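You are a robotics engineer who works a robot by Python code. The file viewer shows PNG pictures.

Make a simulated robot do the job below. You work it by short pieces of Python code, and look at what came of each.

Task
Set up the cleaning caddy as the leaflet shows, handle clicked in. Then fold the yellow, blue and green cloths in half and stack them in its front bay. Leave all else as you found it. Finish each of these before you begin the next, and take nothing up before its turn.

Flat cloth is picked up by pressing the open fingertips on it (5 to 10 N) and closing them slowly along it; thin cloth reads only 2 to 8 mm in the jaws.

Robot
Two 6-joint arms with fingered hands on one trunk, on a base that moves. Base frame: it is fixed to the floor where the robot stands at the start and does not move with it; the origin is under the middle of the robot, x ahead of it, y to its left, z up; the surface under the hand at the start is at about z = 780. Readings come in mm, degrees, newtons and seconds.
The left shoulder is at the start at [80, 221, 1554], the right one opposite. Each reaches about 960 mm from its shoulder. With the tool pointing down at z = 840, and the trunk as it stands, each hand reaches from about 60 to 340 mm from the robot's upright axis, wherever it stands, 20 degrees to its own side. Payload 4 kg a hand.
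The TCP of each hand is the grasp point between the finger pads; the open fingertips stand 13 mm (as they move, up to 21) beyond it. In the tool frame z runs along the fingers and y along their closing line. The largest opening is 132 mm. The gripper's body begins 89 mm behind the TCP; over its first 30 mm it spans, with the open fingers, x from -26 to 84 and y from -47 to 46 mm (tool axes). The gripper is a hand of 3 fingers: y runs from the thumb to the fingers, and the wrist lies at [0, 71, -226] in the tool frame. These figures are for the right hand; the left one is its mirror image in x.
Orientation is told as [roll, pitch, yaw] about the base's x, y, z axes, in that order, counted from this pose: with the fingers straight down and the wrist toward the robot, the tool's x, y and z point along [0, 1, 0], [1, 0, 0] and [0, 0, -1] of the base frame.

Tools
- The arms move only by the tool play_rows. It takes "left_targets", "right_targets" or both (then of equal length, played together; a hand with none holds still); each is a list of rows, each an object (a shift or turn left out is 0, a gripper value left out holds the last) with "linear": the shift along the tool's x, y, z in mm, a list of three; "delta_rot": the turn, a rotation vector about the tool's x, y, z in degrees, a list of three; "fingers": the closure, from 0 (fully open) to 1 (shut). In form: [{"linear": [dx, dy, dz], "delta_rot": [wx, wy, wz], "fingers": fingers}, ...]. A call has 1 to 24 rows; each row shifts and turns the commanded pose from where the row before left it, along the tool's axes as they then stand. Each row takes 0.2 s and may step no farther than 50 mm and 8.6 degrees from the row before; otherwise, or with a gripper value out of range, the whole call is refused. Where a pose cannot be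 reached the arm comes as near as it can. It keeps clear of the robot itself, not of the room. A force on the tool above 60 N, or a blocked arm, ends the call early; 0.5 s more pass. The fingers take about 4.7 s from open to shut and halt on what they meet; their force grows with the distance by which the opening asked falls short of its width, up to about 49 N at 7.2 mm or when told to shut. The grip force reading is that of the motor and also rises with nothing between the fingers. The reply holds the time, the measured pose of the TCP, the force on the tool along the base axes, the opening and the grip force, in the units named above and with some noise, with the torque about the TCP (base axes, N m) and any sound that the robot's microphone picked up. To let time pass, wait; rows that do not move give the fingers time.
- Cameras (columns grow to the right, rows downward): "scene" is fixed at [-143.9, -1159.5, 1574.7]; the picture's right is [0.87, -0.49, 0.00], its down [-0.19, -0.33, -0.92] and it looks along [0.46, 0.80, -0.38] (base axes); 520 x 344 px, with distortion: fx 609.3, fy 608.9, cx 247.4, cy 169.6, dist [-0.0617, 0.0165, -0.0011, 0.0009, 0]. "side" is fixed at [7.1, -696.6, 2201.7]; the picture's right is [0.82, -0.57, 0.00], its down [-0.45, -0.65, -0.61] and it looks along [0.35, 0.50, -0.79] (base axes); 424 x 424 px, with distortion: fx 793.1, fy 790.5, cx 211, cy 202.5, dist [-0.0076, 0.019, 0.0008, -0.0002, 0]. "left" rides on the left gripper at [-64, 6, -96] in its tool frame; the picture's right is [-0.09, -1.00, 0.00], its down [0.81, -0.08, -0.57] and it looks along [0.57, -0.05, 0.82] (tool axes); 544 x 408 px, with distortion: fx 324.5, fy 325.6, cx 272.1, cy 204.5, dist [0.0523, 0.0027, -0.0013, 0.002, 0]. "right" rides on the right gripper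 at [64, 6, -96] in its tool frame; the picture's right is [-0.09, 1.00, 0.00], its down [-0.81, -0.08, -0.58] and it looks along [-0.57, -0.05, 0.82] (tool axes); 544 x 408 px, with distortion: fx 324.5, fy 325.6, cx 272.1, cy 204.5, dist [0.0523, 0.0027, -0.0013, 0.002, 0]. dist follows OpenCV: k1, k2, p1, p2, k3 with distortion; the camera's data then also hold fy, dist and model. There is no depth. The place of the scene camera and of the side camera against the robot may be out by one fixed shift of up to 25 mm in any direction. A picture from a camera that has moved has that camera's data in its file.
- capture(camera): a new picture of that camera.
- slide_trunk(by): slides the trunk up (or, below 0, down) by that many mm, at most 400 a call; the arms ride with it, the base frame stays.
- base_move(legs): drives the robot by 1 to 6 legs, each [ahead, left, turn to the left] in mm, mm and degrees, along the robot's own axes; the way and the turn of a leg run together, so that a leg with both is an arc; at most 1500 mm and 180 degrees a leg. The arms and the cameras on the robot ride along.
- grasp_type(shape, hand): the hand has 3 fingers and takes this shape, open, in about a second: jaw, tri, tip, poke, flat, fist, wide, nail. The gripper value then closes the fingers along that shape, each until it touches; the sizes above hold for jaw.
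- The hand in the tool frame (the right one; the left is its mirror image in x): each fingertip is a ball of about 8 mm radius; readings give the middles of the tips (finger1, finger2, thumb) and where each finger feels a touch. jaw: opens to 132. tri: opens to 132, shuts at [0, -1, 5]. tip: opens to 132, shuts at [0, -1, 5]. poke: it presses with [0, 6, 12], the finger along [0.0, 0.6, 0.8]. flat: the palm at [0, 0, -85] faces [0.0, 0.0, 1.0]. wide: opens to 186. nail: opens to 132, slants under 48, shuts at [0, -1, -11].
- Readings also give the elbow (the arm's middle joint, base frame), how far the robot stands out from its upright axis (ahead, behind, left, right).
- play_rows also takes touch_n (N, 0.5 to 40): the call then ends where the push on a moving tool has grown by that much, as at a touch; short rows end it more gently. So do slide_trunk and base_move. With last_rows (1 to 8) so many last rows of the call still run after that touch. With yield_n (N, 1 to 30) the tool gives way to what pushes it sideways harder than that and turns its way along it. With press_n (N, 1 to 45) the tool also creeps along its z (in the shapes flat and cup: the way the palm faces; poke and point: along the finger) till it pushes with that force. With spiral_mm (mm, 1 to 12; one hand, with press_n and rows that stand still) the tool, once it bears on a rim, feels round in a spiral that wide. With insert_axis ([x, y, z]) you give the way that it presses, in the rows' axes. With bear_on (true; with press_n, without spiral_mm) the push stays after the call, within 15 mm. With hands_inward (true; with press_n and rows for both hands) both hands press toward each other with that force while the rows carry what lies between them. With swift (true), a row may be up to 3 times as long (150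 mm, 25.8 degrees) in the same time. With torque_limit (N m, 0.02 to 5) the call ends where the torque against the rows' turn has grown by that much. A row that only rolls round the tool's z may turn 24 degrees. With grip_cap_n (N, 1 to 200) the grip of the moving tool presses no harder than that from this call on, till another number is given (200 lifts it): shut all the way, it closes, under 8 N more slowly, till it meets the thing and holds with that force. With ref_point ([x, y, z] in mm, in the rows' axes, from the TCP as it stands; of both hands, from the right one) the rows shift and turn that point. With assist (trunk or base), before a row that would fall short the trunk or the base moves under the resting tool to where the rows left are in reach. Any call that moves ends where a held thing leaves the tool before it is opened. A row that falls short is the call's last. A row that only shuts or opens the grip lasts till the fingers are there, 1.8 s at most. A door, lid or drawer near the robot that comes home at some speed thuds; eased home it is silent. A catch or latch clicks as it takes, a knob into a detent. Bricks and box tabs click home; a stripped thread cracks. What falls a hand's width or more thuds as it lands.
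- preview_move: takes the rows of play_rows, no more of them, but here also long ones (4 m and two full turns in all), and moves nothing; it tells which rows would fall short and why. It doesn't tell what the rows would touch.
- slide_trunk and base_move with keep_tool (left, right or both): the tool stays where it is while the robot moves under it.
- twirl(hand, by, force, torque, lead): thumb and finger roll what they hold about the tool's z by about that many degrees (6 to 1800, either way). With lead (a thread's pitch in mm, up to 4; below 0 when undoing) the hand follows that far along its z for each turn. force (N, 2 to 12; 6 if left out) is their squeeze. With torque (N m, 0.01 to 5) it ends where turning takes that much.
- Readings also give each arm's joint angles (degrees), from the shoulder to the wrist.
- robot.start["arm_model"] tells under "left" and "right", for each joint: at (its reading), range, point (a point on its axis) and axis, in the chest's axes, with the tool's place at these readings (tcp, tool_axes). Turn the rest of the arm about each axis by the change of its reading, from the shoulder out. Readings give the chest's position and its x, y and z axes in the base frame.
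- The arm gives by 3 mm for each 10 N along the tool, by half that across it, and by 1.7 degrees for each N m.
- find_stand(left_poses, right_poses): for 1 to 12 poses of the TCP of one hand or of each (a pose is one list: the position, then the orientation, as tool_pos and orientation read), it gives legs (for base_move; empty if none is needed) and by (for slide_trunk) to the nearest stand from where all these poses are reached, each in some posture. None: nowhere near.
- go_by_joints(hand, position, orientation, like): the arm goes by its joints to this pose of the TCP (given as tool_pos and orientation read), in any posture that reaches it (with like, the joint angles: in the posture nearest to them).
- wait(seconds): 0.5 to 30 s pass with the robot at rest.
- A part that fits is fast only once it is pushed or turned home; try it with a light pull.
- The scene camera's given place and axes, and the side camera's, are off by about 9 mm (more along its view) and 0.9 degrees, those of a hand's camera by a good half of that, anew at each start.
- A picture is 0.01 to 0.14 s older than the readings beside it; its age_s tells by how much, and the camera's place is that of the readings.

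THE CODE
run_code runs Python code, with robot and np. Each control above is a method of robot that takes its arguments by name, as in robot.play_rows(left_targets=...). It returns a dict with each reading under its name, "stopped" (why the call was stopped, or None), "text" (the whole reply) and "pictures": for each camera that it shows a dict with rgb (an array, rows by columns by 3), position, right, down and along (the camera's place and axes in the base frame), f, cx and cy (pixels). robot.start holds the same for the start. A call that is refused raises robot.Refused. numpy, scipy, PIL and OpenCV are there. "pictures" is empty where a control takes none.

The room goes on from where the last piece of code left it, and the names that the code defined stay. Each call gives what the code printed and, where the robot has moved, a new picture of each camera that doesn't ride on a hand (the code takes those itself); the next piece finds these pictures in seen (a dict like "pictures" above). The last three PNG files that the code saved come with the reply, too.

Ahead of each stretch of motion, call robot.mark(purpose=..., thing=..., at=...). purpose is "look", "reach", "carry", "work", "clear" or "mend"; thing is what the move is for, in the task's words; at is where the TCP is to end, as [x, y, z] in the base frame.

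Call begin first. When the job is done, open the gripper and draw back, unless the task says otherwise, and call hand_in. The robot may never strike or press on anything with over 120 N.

Request:
begin()

```text
The code runs in /workdir/runs/start0.
clock: 0.0
left_tool_pos: [406.7, 545.5, 886.6]
left_orientation: [0.0, 0.0, 0.0]
left_force: [0.0, 0.0, 0.0]
left_ft_torque: [0.0, 0.0, 0.0]
left_gripper_width: 131.8
left_finger_force: 0.2
left_shape: jaw
left_fingertips: [[-12.0, 74.0, 4.9], [11.4, 73.4, 5.0], [0.1, -74.7, 3.9]]
left_joint angles: [39.3, 23.4, 0.0, 54.1, -25.4, -108.6, -40.7]
left_elbow: [222.0, 337.0, 1225.0]
right_tool_pos: [560.9, 88.9, 1004.2]
right_orientation: [0.0, 0.1, 0.0]
right_force: [0.0, 0.0, 0.0]
right_ft_torque: [0.0, 0.0, 0.0]
right_gripper_width: 131.8
right_finger_force: 0.0
right_shape: jaw
right_fingertips: [[12.2, 73.8, 5.6], [-12.3, 74.1, 4.6], [-0.1, -75.3, 3.8]]
right_joint angles: [-29.3, 46.1, 0.0, 35.0, 20.5, -115.7, 32.5]
right_elbow: [339.0, -76.0, 1322.0]
trunk travel left (down, up): [-807.0, 33.0]
robot x, y, heading: [-1.5, 1.2, -0.0]
stands out: [700.0, 290.0, 600.0, 320.0]
chest position: [4.5, 2.7, 1554.2]
chest axes: [[1.0, 0.0, -0.0029], [0.0, 1.0, -0.0017], [0.0029, 0.0017, 1.0]]
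at 0 s; pictures: scene, side
```

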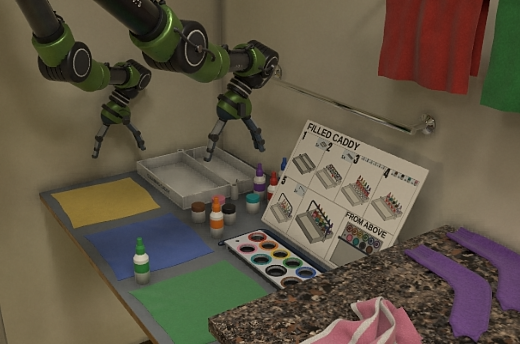

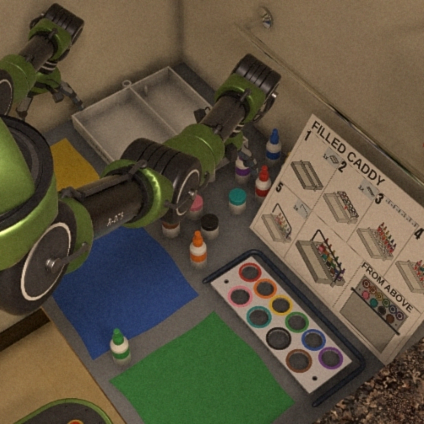

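```python
import cv2, numpy as np
from PIL import Image
print(robot.start.keys())
print(robot.start['arm_model'])
P={}
for c in ['scene','side','left','right']:
    r=robot.capture(camera=c)
    p=r['pictures'][c]; P[c]=p
    print(c,{k:v for k,v in p.items() if k!='rgb'})
def save(name,rgb,s=2,box=None):
    if box: rgb=rgb[box[1]:box[3],box[0]:box[2]]
    Image.fromarray(cv2.resize(rgb,None,fx=s,fy=s,interpolation=cv2.INTER_CUBIC)).save(name)
save('a.png',P['side']['rgb'],3)
save('b.png',P['left']['rgb'],2)
save('c.png',P['right']['rgb'],2)
```

```text
dict_keys(['stopped', 'text', 'clock', 'left_tool_pos', 'left_orientation', 'left_force', 'left_ft_torque', 'left_gripper_width', 'left_finger_force', 'left_shape', 'left_fingertips', 'left_joint angles', 'left_elbow', 'right_tool_pos', 'right_orientation', 'right_force', 'right_ft_torque', 'right_gripper_width', 'right_finger_force', 'right_shape', 'right_fingertips', 'right_joint angles', 'right_elbow', 'trunk travel left (down, up)', 'robot x, y, heading', 'stands out', 'chest position', 'chest axes', 'pictures', 'arm_model'])
{'left': {'at': [39.31, 23.44, 0.0, 54.09, -25.41, -108.55, -40.7], 'range': [[-107.0, 107.0], [-66.0, 124.0], [0.0, 0.0], [2.0, 147.0], [-164.0, 164.0], [-115.0, 115.0], [-172.0, 172.0]], 'point': [[75.2, 218.0, 104.3], [75.5, 218.2, 0.7], [110.4, 246.7, -102.3], [218.8, 335.3, -327.6], [295.3, 397.9, -387.9], [471.2, 541.9, -437.4], [426.5, 542.0, -491.3]], 'axis': [[-0.0029, -0.0017, 1.0], [0.6335, -0.7737, 0.0005], [0.0, 0.0, 0.0], [0.6335, -0.7737, 0.0005], [-0.7561, -0.619, 0.2126], [0.5018, -0.7568, -0.4188], [0.6389, -0.0021, 0.7693]], 'slides': [False, False, False, False, False, False, False], 'tcp': [401.6, 542.5, -663.4], 'tool_axes': [[-0.0002, 1.0, 0.0028], [1.0, 0.0002, 0.0051],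 [0.0051, 0.0028, -1.0]]}, 'right': {'at': [-29.3, 46.14, 0.0, 35.01, 20.46, -115.74, 32.47], 'range': [[-107.0, 107.0], [-66.0, 124.0], [0.0, 0.0], [2.0, 147.0], [-164.0, 164.0], [-115.0, 115.0], [-172.0, 172.0]], 'point': [[75.2, -223.7, 103.6], [75.5, -223.5, 0.0], [146.5, -183.7, -77.7], [334.9, -77.9, -231.5], [424.3, -27.8, -285.5], [624.8, 84.8, -320.4], [580.1, 84.9, -374.3]], 'axis': [[0.0029, 0.0017, -1.0], [0.4894, -0.8721, -0.0001], [0.0, 0.0, 0.0], [0.4894, -0.8721, -0.0001], [0.8621, 0.4838, -0.1504], [0.4126, -0.8428, -0.3457], [-0.6393, 0.0024, -0.7689]], 'slides': [False, False, False, False, False, False, False], 'tcp': [555.1, 85.4, -546.4], 'tool_axes': [[0.0003, 1.0, 0.0029], [1.0, -0.0003, 0.0045], [0.0045, 0.0029, -1.0]]}}
scene {'position': array([ -143.9, -1159.5,  1574.7]), 'right': array([ 0.8694, -0.494 ,  0.    ]), 'down': array([-0.1883, -0.3314, -0.9245]), 'along': array([ 0.4567,  0.8038, -0.3812]), 'f': 609.3, 'cx': 247.4, 'cy': 169.6, 'fy': 608.9, 'dist': array([-0.0617,  0.0165, -0.0011,  0.0009,  0.    ]), 'model': 'radial', 'age_s': 0.12}
side {'position': array([   7.1, -696.6, 2201.7]), 'right': array([ 0.8243, -0.5661,  0.    ]), 'down': array([-0.4478, -0.652 , -0.6118]), 'along': array([ 0.3464,  0.5044, -0.791 ]), 'f': 793.1, 'cx': 211.0, 'cy': 202.5, 'fy': 790.5, 'dist': array([-0.0076,  0.019 ,  0.0008, -0.0002,  0.    ]), 'model': 'radial', 'age_s': 0.111}
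left {'position': array([411.5, 482.2, 982.5]), 'right': array([-9.957e-01, -9.310e-02, -1.000e-04]), 'down': array([-0.0762,  0.8152,  0.5742]), 'along': array([-0.0534,  0.5717, -0.8187]), 'f': 324.5, 'cx': 272.1, 'cy': 204.5, 'fy': 325.6, 'dist': array([ 0.0523,  0.0027, -0.0013,  0.002 ,  0.    ]), 'model': 'radial', 'age_s': 0.117}
right {'position': array([ 567.4,  152.8, 1100.4]), 'right': array([ 9.957e-01, -9.290e-02, -2.000e-04]), 'down': array([-0.0759, -0.8138,  0.5761]), 'along': array([-0.0537, -0.5736, -0.8174]), 'f': 324.5, 'cx': 272.1, 'cy': 204.5, 'fy': 325.6, 'dist': array([ 0.0523,  0.0027, -0.0013,  0.002 ,  0.    ]), 'model': 'radial', 'age_s': 0.102}
at 0 s; pictures: a.png, b.png, c.png
```

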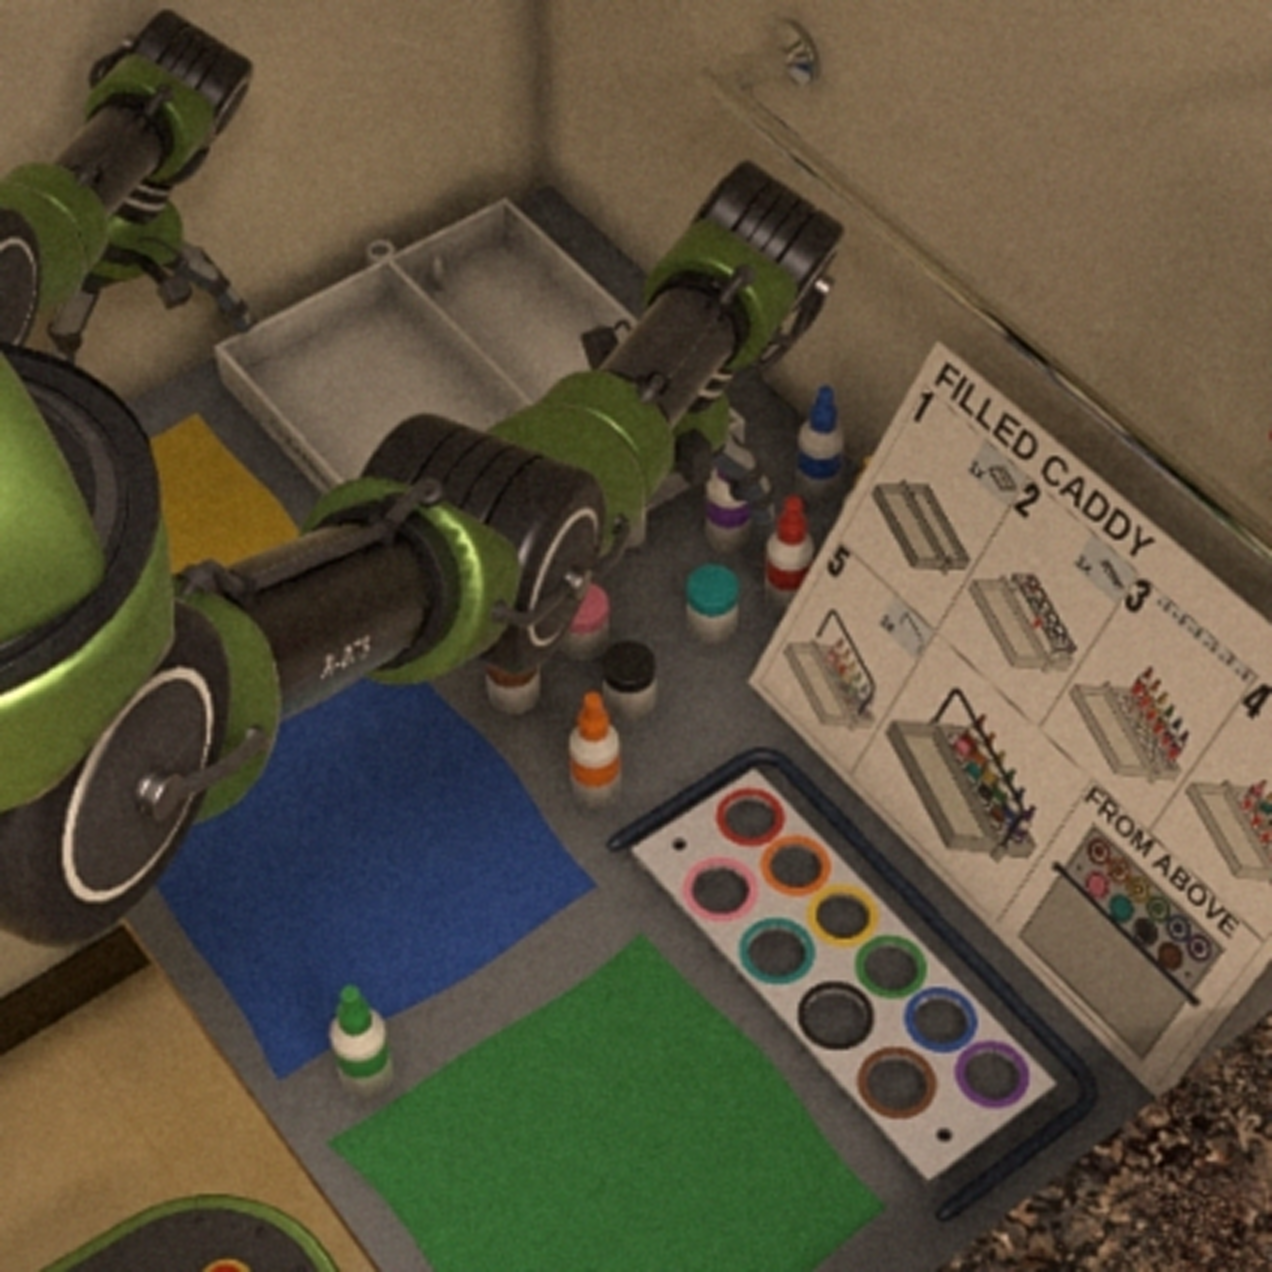

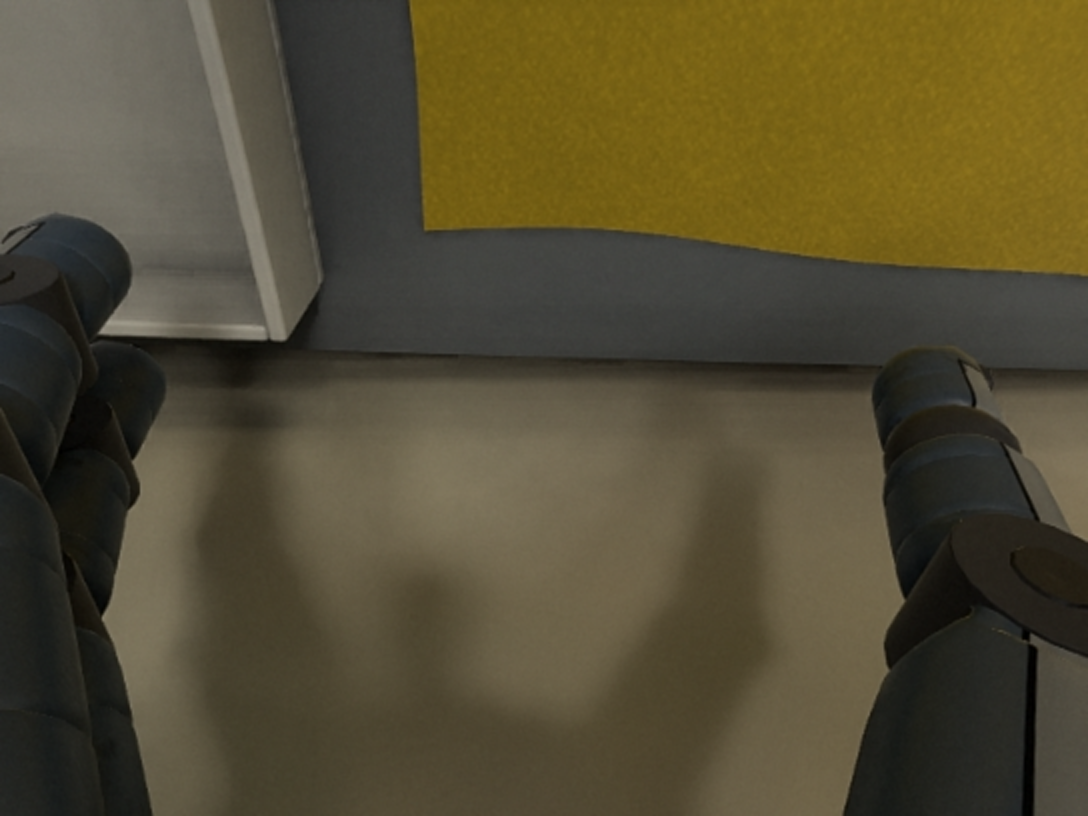

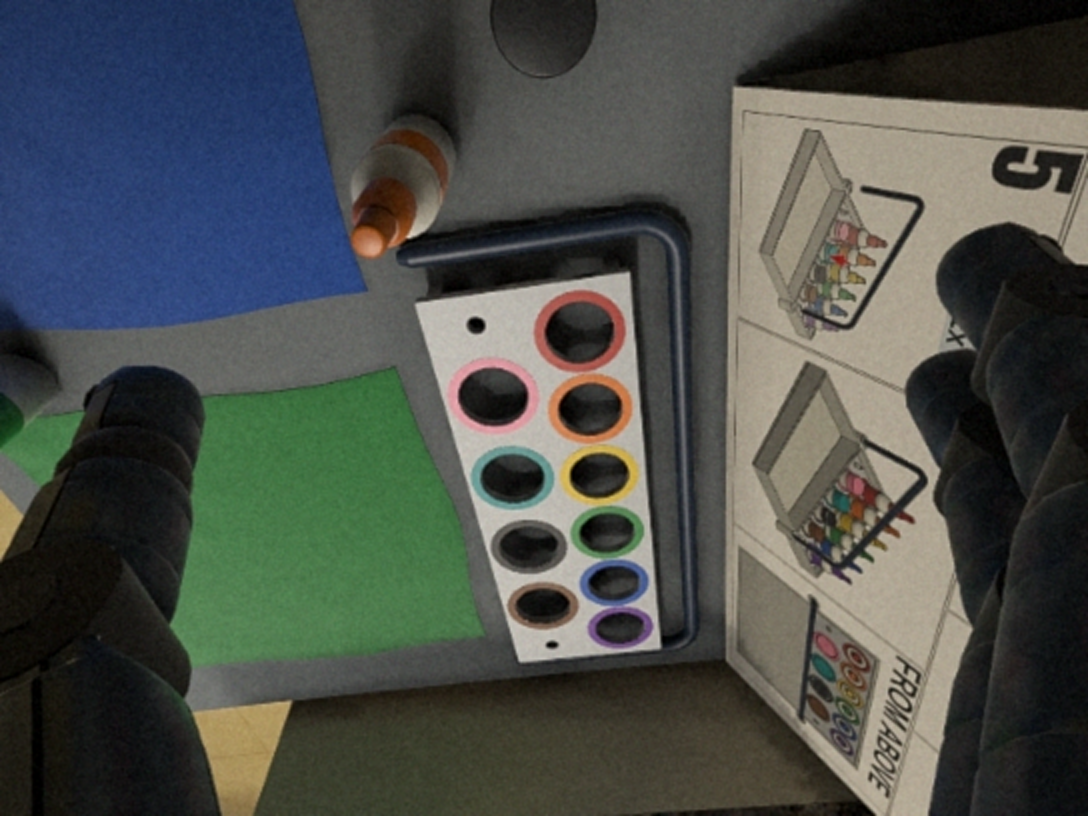

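```python
def avg(c,n=8):
    acc=None
    for i in range(n):
        p=robot.capture(camera=c)['pictures'][c]
        acc=p['rgb'].astype(float) if acc is None else acc+p['rgb']
    p=dict(p); p['rgb']=np.clip(acc/n+.5,0,255).astype(np.uint8); return p
for c in ['scene','side','left','right']: P[c]=avg(c,12)
P0=dict(P)
def gam(rgb,g=0.7): return (255*(rgb/255.)**g).astype(np.uint8)
save('a.png',gam(P['scene']['rgb']),6,(250,110,440,280))
save('b.png',gam(P['scene']['rgb']),5,(110,130,340,320))
save('c.png',gam(P['side']['rgb']),6,(240,105,424,375))
print(robot.capture(camera='side')['text'])
```

```text
taken
at 0 s; pictures: a.png, b.png, c.png
```

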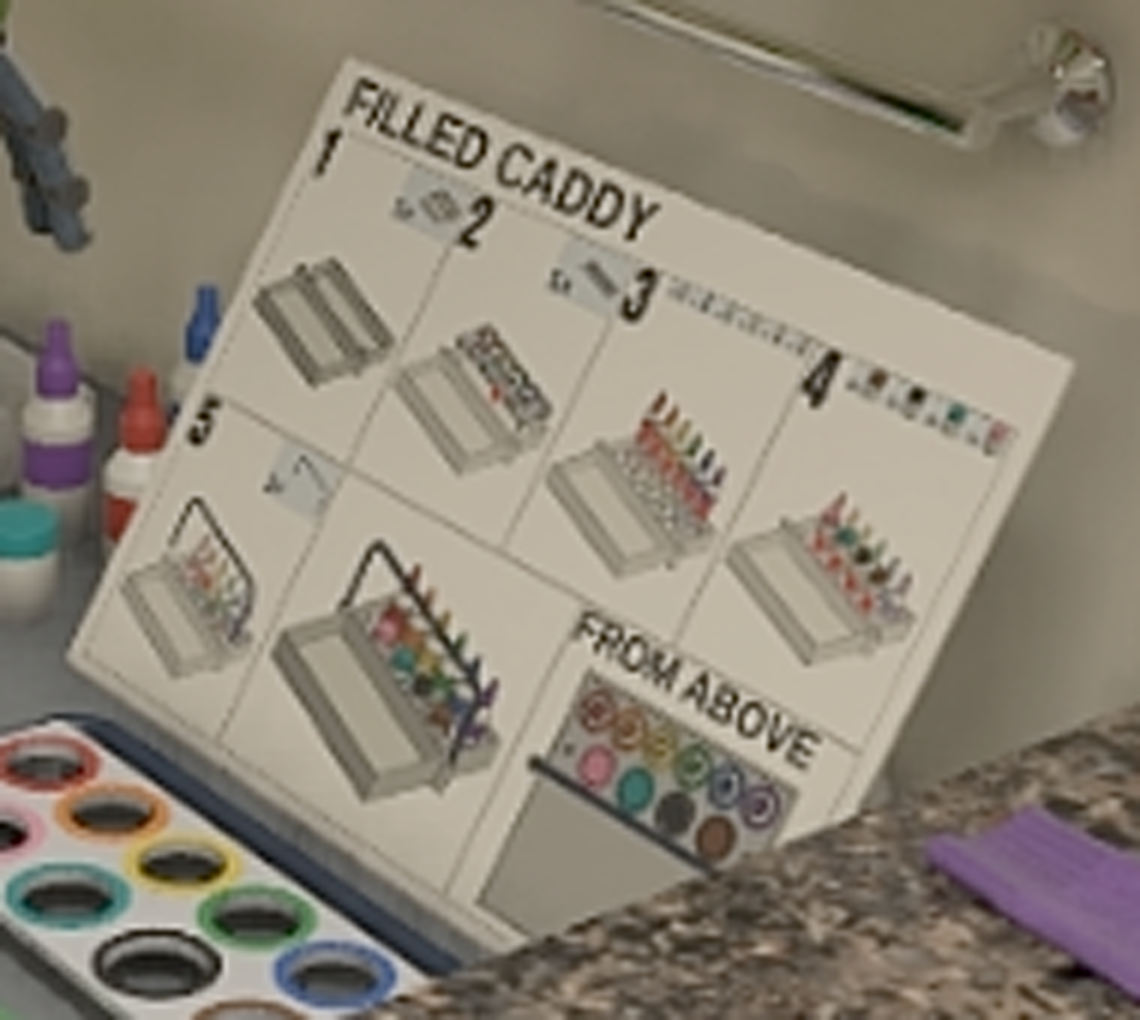

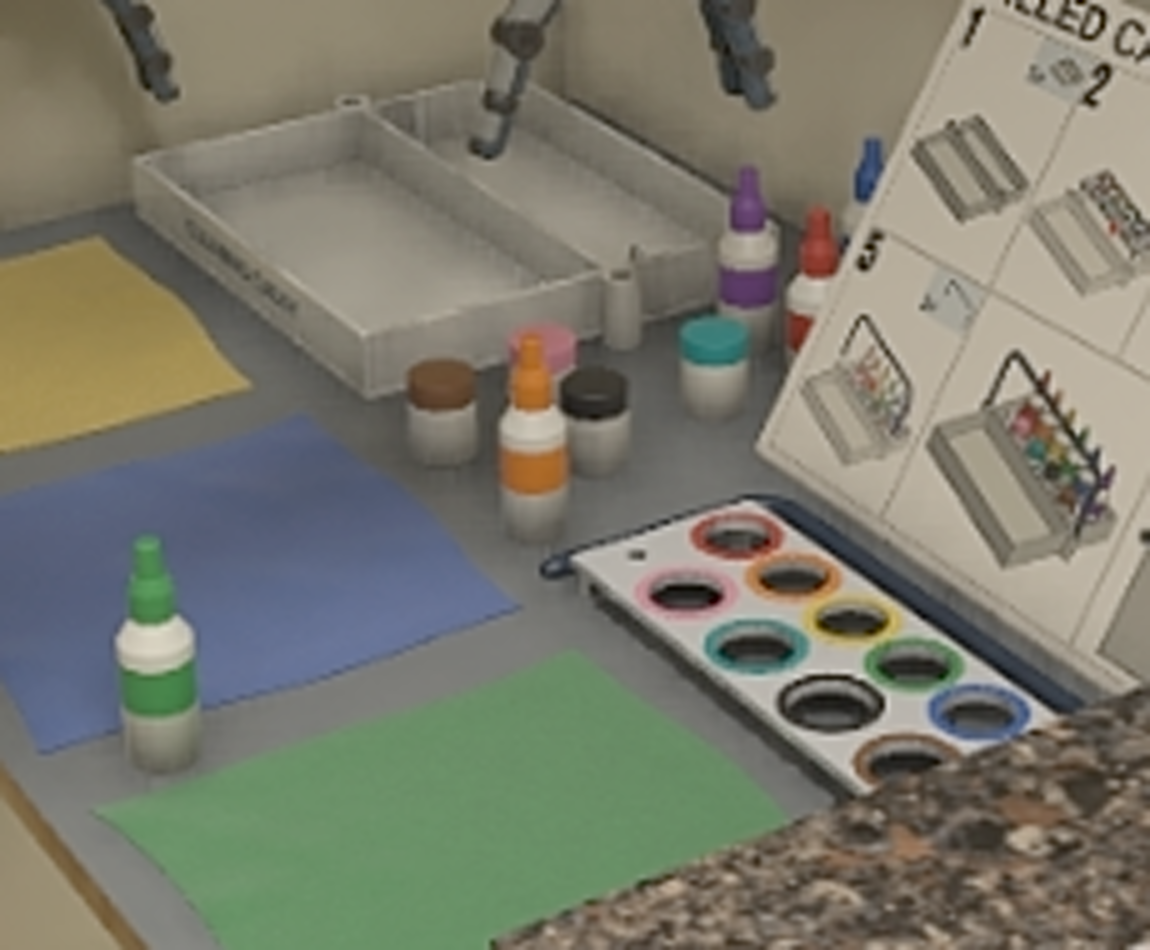

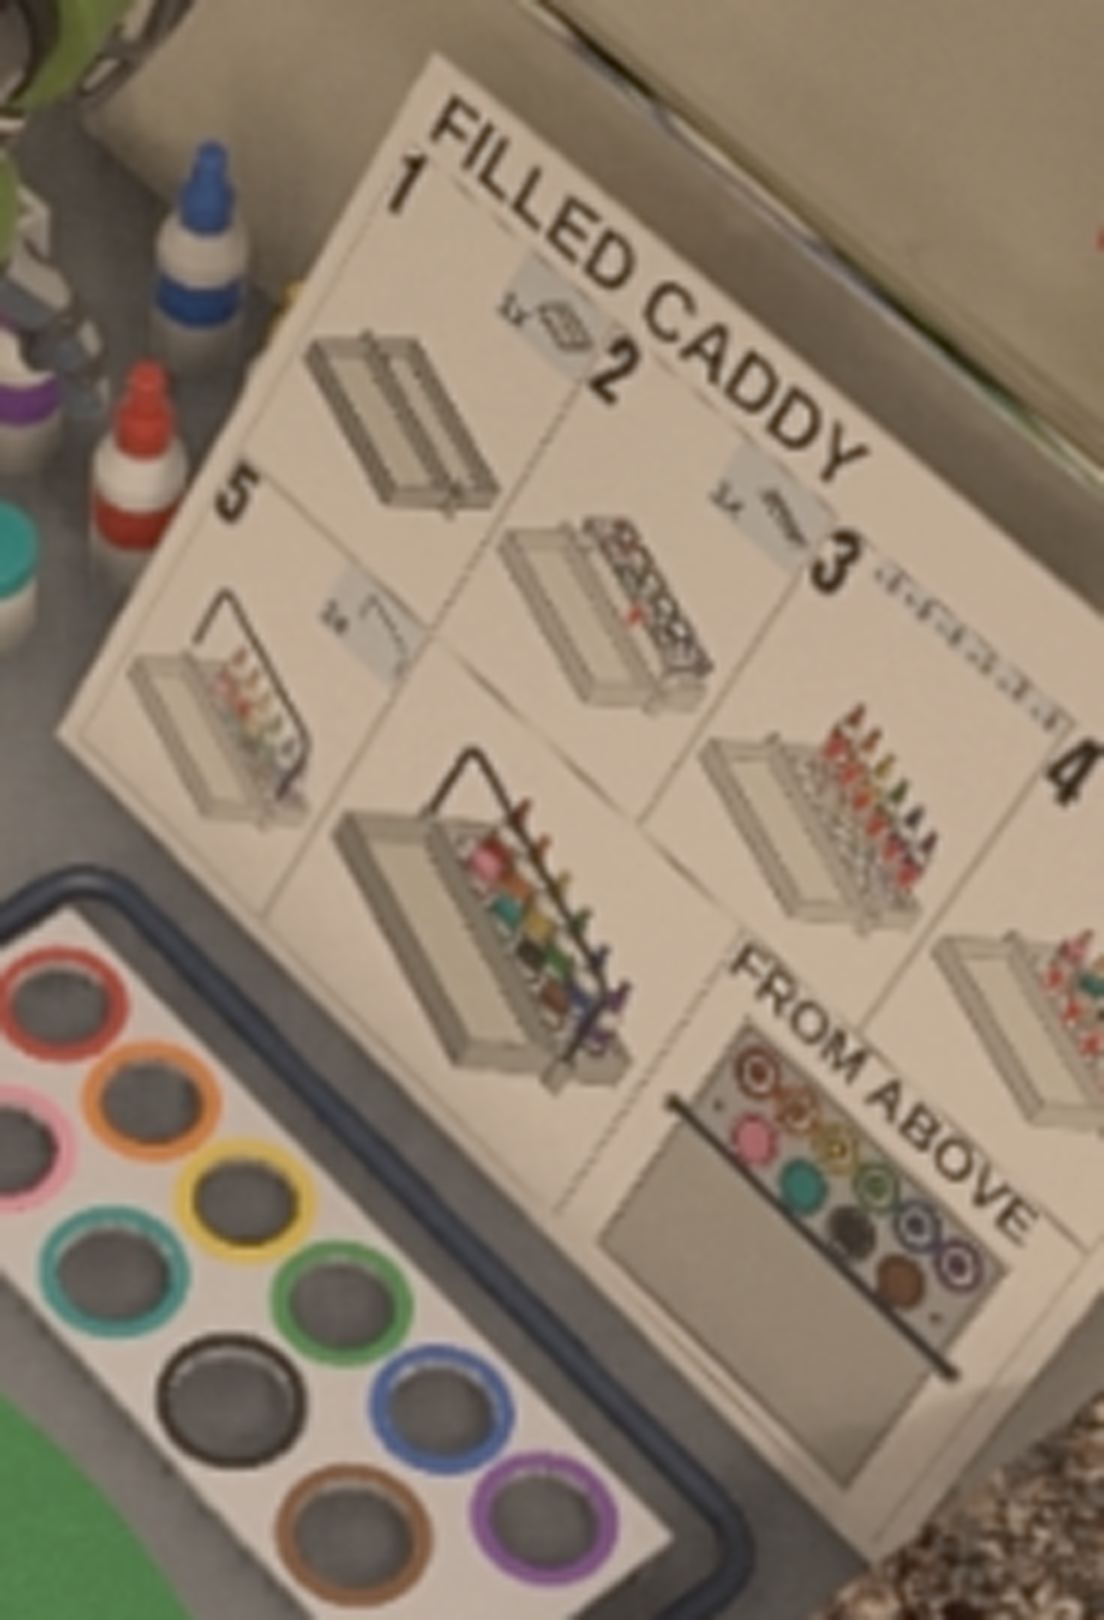

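```python
from scipy.spatial.transform import Rotation as Rot
from scipy.optimize import least_squares
np.set_printoptions(precision=1,suppress=True,linewidth=160)
def Kmat(p): return np.array([[p['f'],0,p['cx']],[0,p.get('fy',p['f']),p['cy']],[0,0,1.]])
def Rc(p):
    M=np.array([p['right'],p['down'],p['along']]).T
    u,s,vt=np.linalg.svd(M); return u@vt
def ray(p,uv):
    n=cv2.undistortPoints(np.array(uv,float).reshape(-1,1,2),Kmat(p),np.array(p['dist'],float)).reshape(-1,2)
    d=np.c_[n,np.ones(len(n))]@Rc(p).T
    return d/np.linalg.norm(d,axis=1)[:,None]
def onz(p,uv,z):
    d=ray(p,uv); o=np.array(p['position']); t=(z-o[2])/d[:,2]
    r=o+d*t[:,None]; return r[0] if np.ndim(uv)==1 else r
def proj(p,X):
    X=np.array(X,float); Y=(X.reshape(-1,3)-p['position'])@Rc(p)
    uv,_=cv2.projectPoints(Y.reshape(-1,1,3),np.zeros(3),np.zeros(3),Kmat(p),np.array(p['dist'],float))
    uv=uv.reshape(-1,2); return uv[0] if X.ndim==1 else uv
def tri(obs):
    A=np.zeros((3,3));b=np.zeros(3)
    for p,uv in obs:
        d=ray(p,uv)[0]; M=np.eye(3)-np.outer(d,d); A+=M; b+=M@p['position']
    X=np.linalg.solve(A,b)
    return X,[float(np.round(np.linalg.norm(proj(p,X)-uv),2)) for p,uv in obs]
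def zoom(name,p,box,s=6,g=0.7,step=10,pts=None,grid=True):
    rgb=gam(p['rgb'],g)[box[1]:box[3],box[0]:box[2]]
    im=cv2.resize(rgb,None,fx=s,fy=s,interpolation=cv2.INTER_CUBIC).copy()
    f=lambda u,v:(int(round((u-box[0]+.5)*s-.5)),int(round((v-box[1]+.5)*s-.5)))
    if grid:
        for u in range((box[0]//step+1)*step,box[2],step):
            x=f(u,0)[0]; cv2.line(im,(x,0),(x,8),(255,255,0),1); cv2.putText(im,str(u),(x-12,20),0,0.4,(255,255,0),1)
            for v in range((box[1]//step+1)*step,box[3],step): cv2.circle(im,f(u,v),1,(0,255,255),-1)
        for v in range((box[1]//step+1)*step,box[3],step):
            y=f(0,v)[1]; cv2.line(im,(0,y),(8,y),(255,255,0),1); cv2.putText(im,str(v),(10,y+4),0,0.4,(255,255,0),1)
    if pts is not None:
        for q in np.array(pts).reshape(-1,2):
            if np.all(np.abs(q)<5000): cv2.circle(im,f(*q),2,(255,0,0),-1)
    Image.fromarray(im).save(name)
def ortho(name,p,z,xr,yr,s=2,g=0.7,step=50,pts=None):
    # top view: up = +x, left = +y
    xs=np.arange(xr[1],xr[0],-1/s); ys=np.arange(yr[1],yr[0],-1/s)
    X,Y=np.meshgrid(xs,ys,indexing='ij')
    W=np.c_[X.ravel(),Y.ravel(),np.full(X.size,z)]
    C=(W-p['position'])@Rc(p); x=C[:,0]/C[:,2]; y=C[:,1]/C[:,2]
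    k1,k2,p1,p2,k3=p['dist']; r2=x*x+y*y; q=1+k1*r2+k2*r2*r2
    xd=x*q+2*p1*x*y+p2*(r2+2*x*x); yd=y*q+p1*(r2+2*y*y)+2*p2*x*y
    u=(p['f']*xd+p['cx']); v=(p['fy']*yd+p['cy']); u[C[:,2]<=0]=-10
    im=cv2.remap(gam(p['rgb'],g),u.reshape(X.shape).astype(np.float32),v.reshape(X.shape).astype(np.float32),cv2.INTER_CUBIC).copy()
    f=lambda x,y:(int(round((yr[1]-y)*s)),int(round((xr[1]-x)*s)))
    if step:
      for x in np.arange(np.ceil(xr[0]/step)*step,xr[1],step):
        cv2.putText(im,str(int(x)),(2,f(x,0)[1]+4),0,0.4,(255,255,0),1)
        for y in np.arange(np.ceil(yr[0]/step)*step,yr[1],step): cv2.drawMarker(im,f(x,y),(0,255,255),0,5,1)
      for y in np.arange(np.ceil(yr[0]/step)*step,yr[1],step): cv2.putText(im,str(int(y)),(f(0,y)[0]-12,12),0,0.4,(255,255,0),1)
    if pts is not None:
        for q in pts: cv2.circle(im,f(q[0],q[1]),2,(255,0,0),-1)
    if name: Image.fromarray(im).save(name)
    return im
ortho('a.png',P['side'],780,(200,950),(-420,720),1.2)
ortho('b.png',P['scene'],780,(200,950),(-420,720),1.2)
ortho('c.png',P['right'],780,(250,850),(-420,220),2)
```

```text
at 0 s; pictures: a.png, b.png, c.png
```

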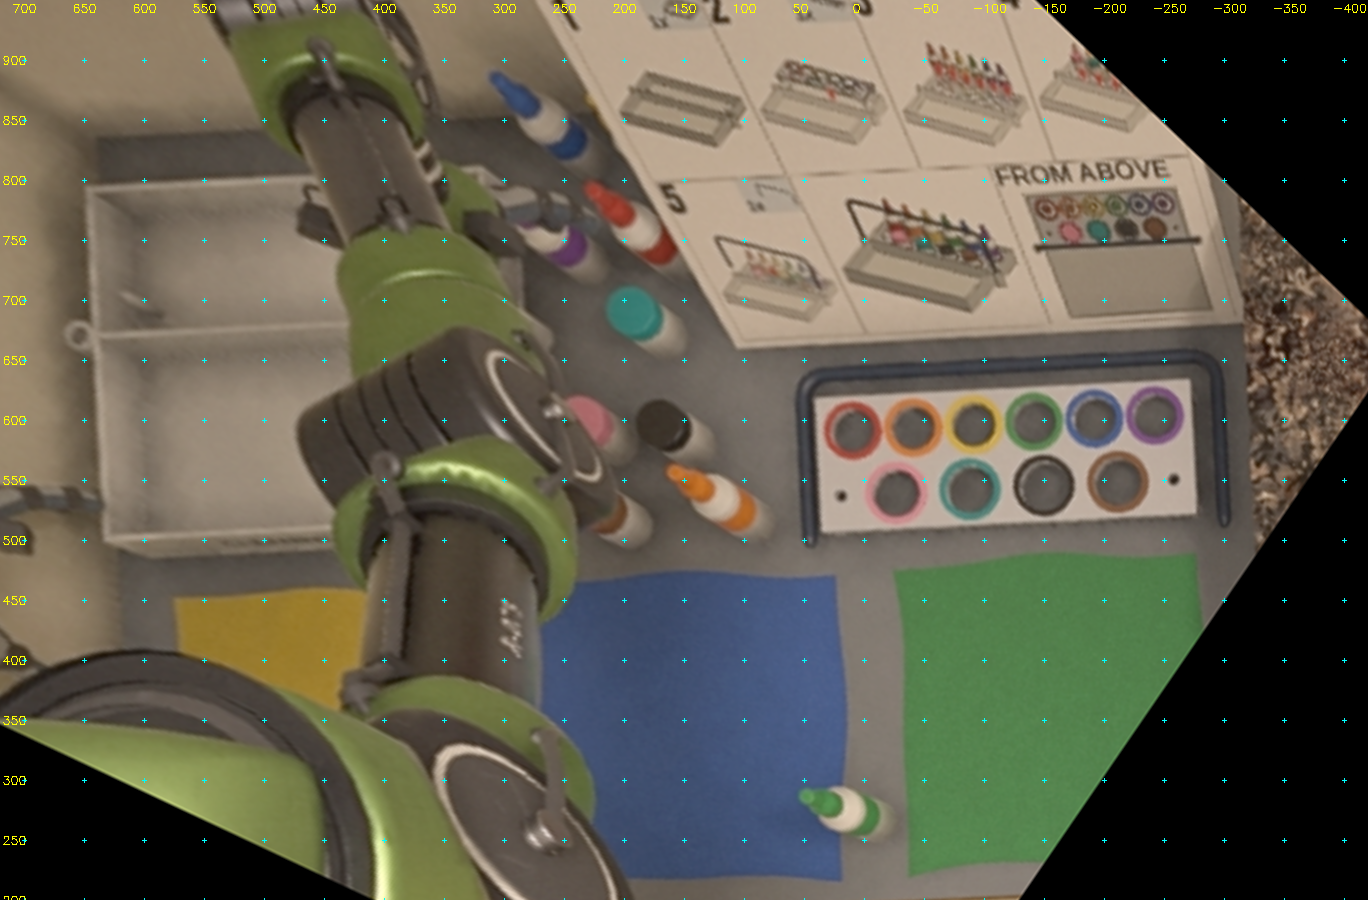

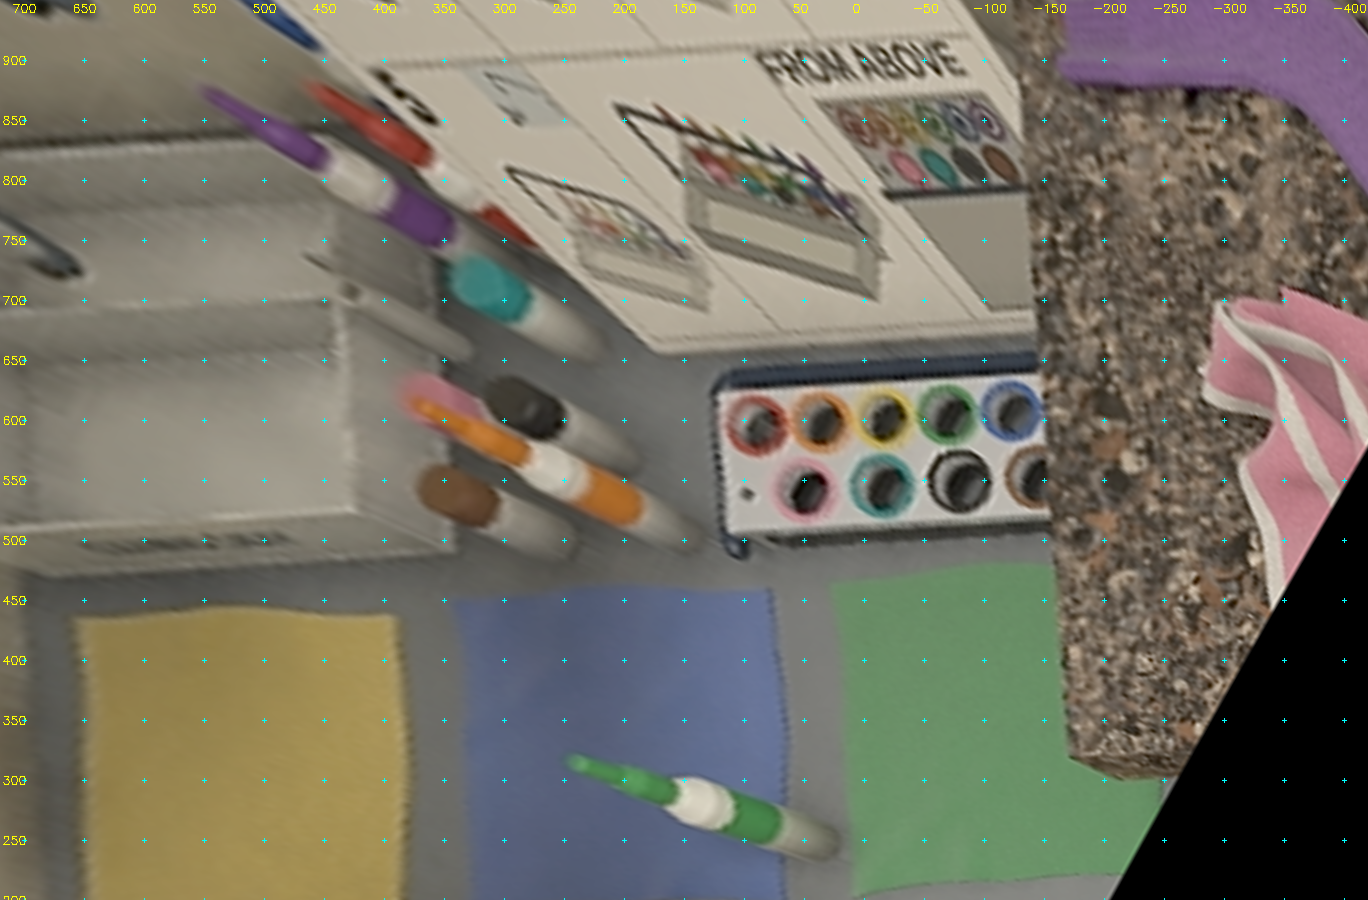

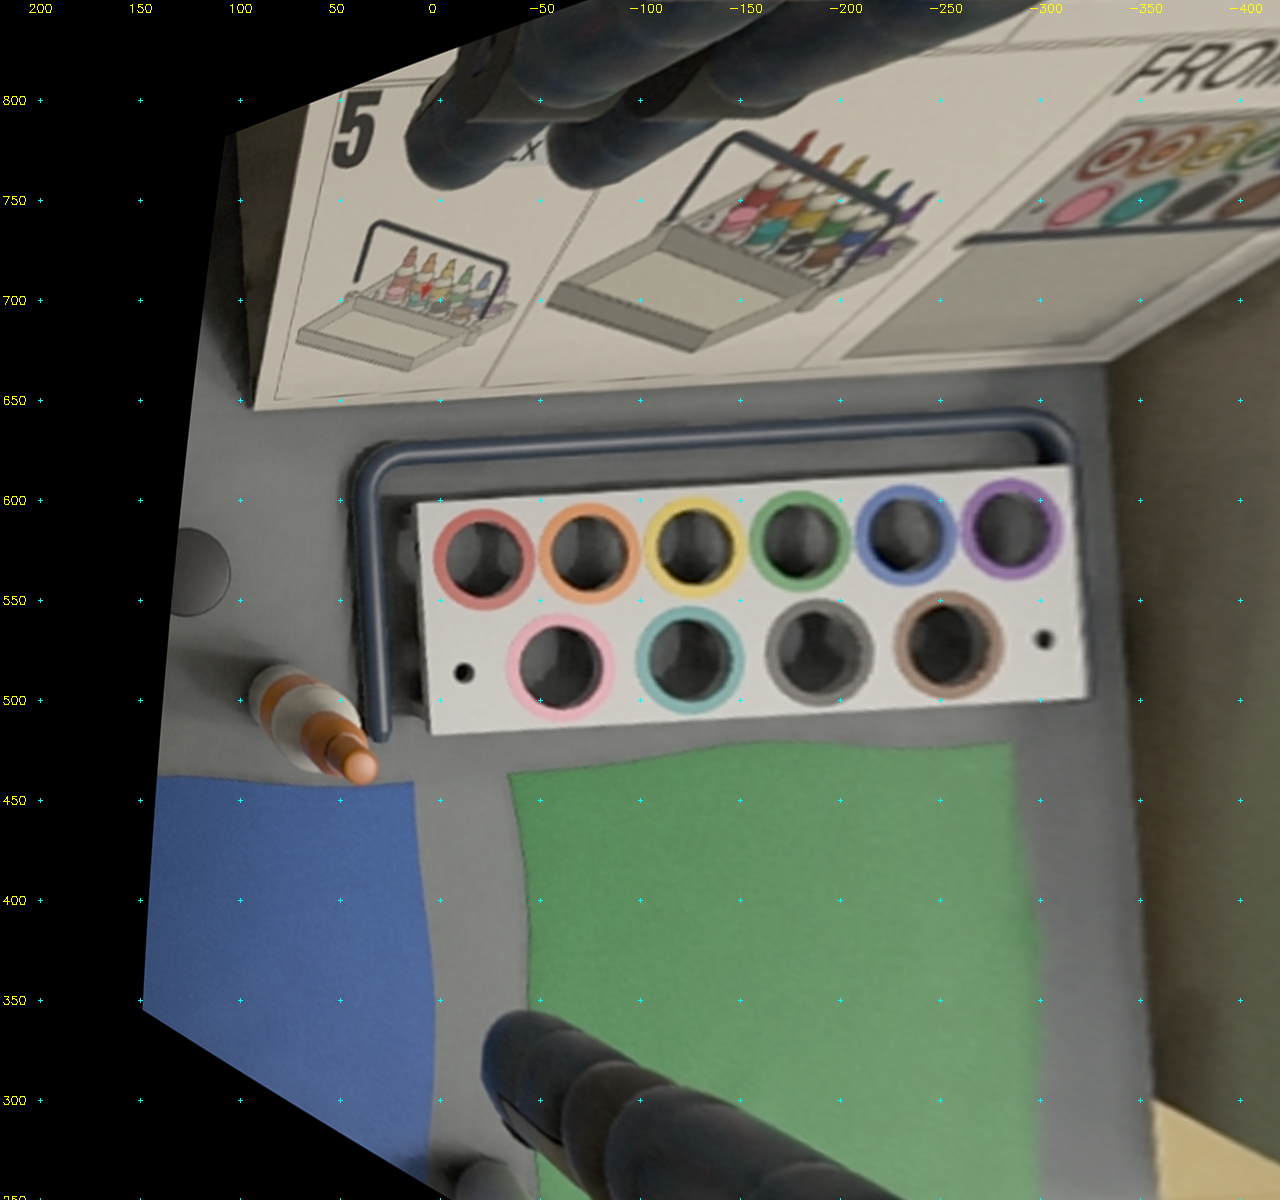

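```python
zoom('a.png',P['scene'],(30,100,200,260),7)
zoom('b.png',P['scene'],(170,110,340,310),6)
zoom('c.png',P['scene'],(50,200,280,344),6)
```

```text
at 0 s; pictures: a.png, b.png, c.png
```

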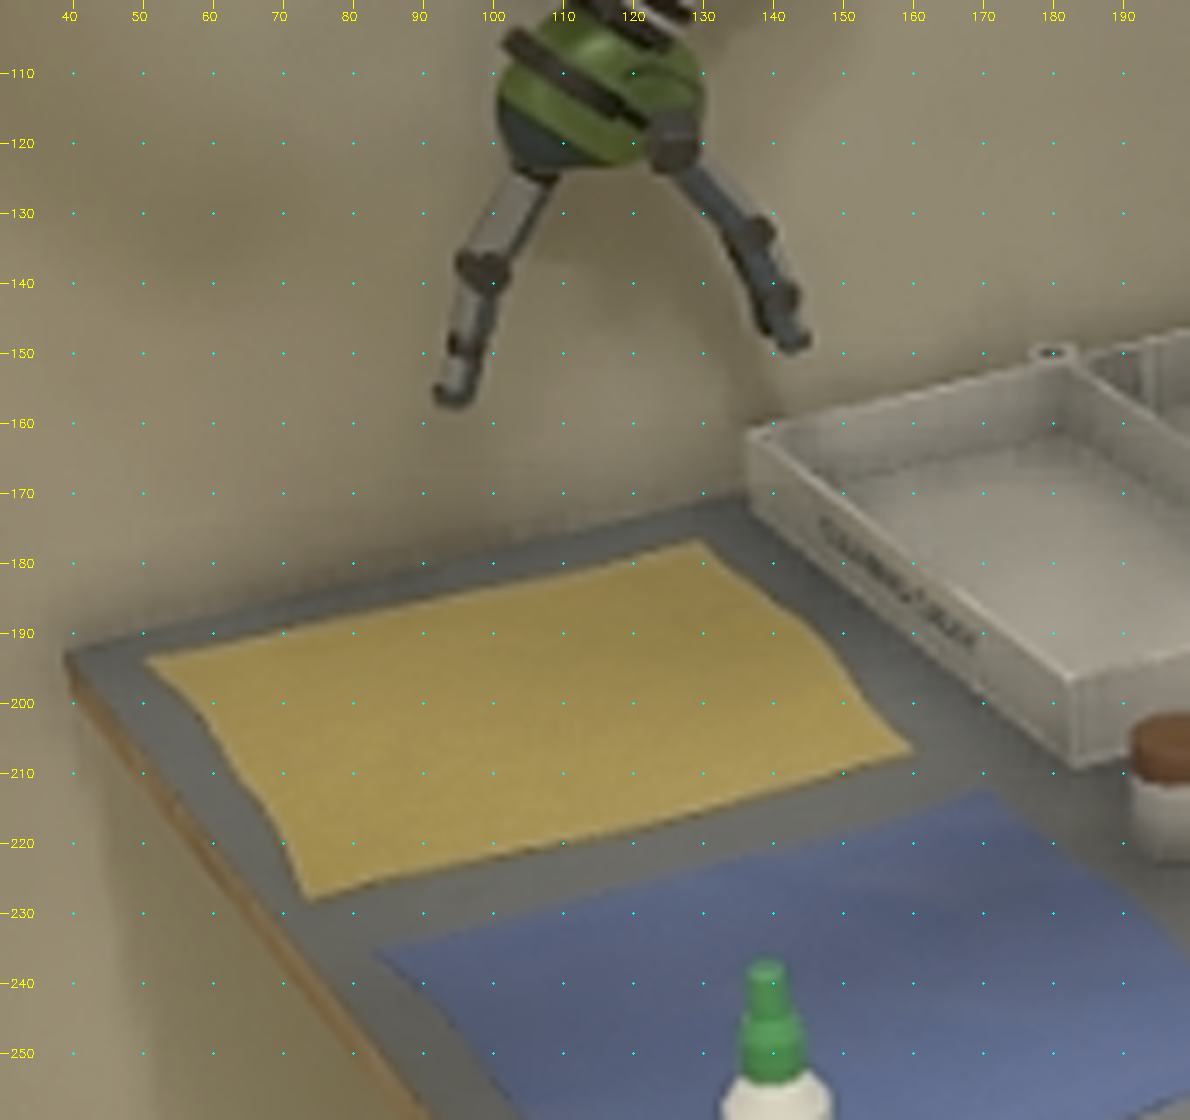

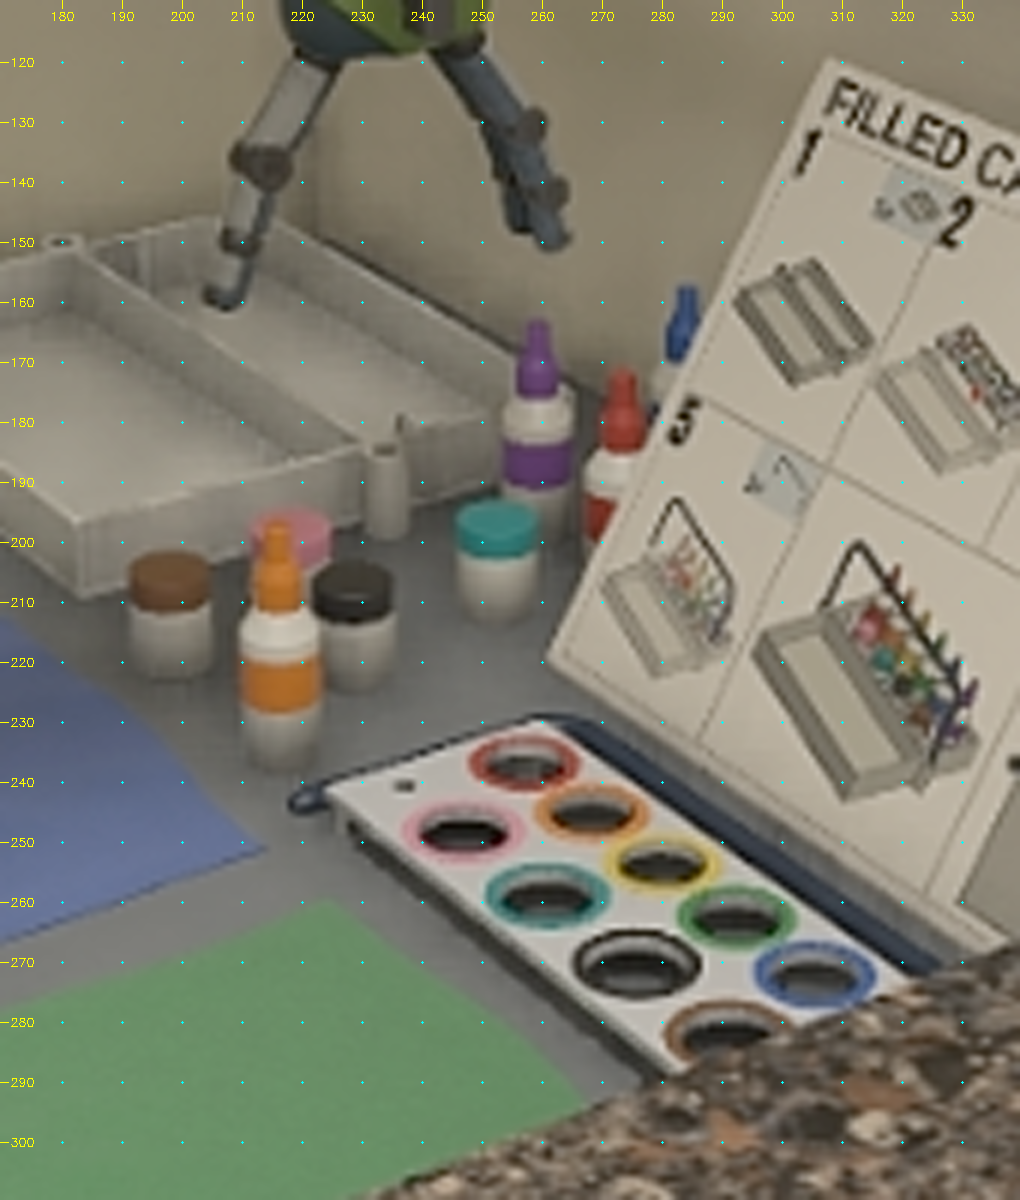

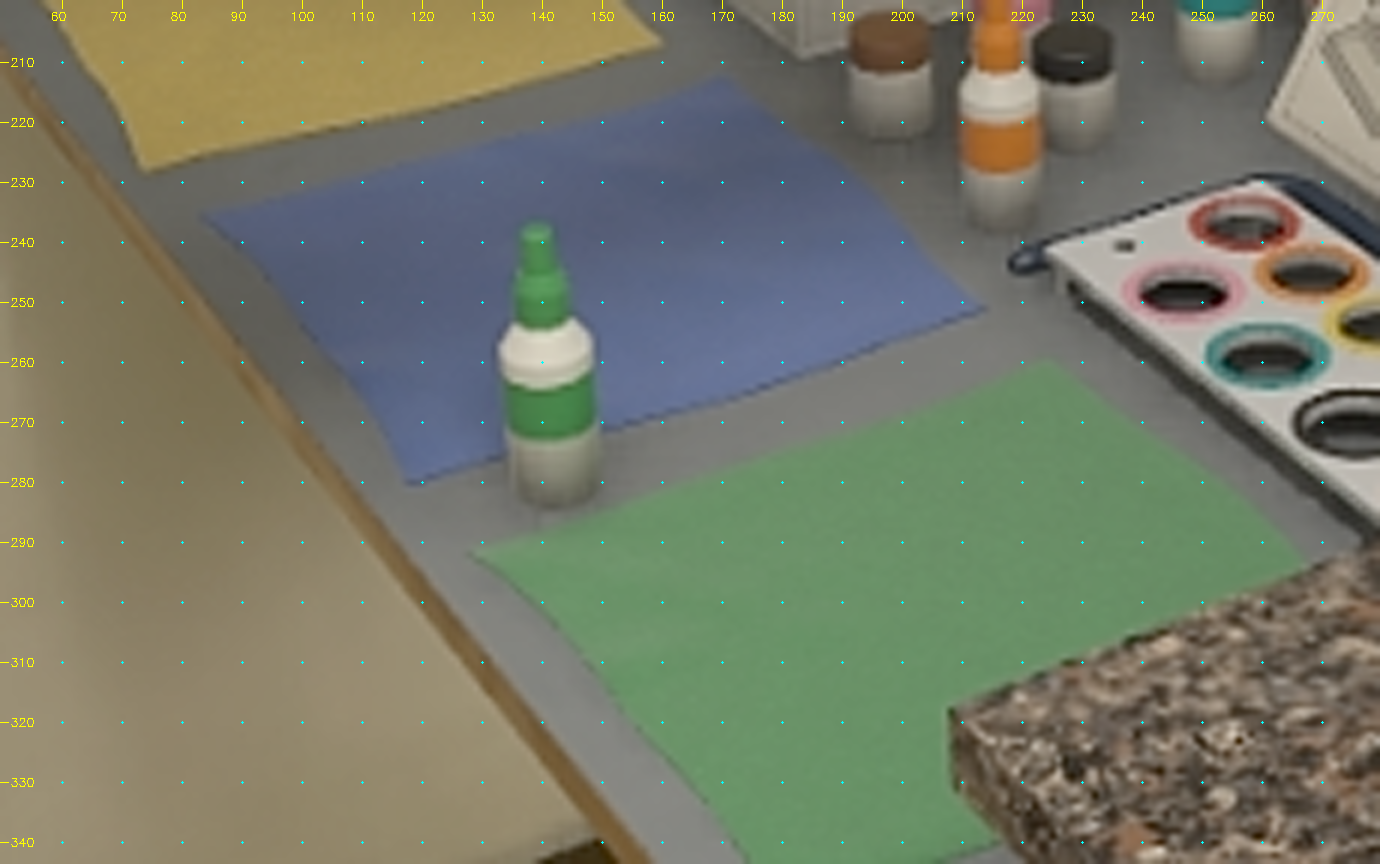

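```python
zoom('a.png',P['side'],(10,50,200,200),7)
zoom('b.png',P['side'],(150,100,330,290),6)
zoom('c.png',P['side'],(80,240,400,424),4)
```

```text
at 0 s; pictures: a.png, b.png, c.png
```

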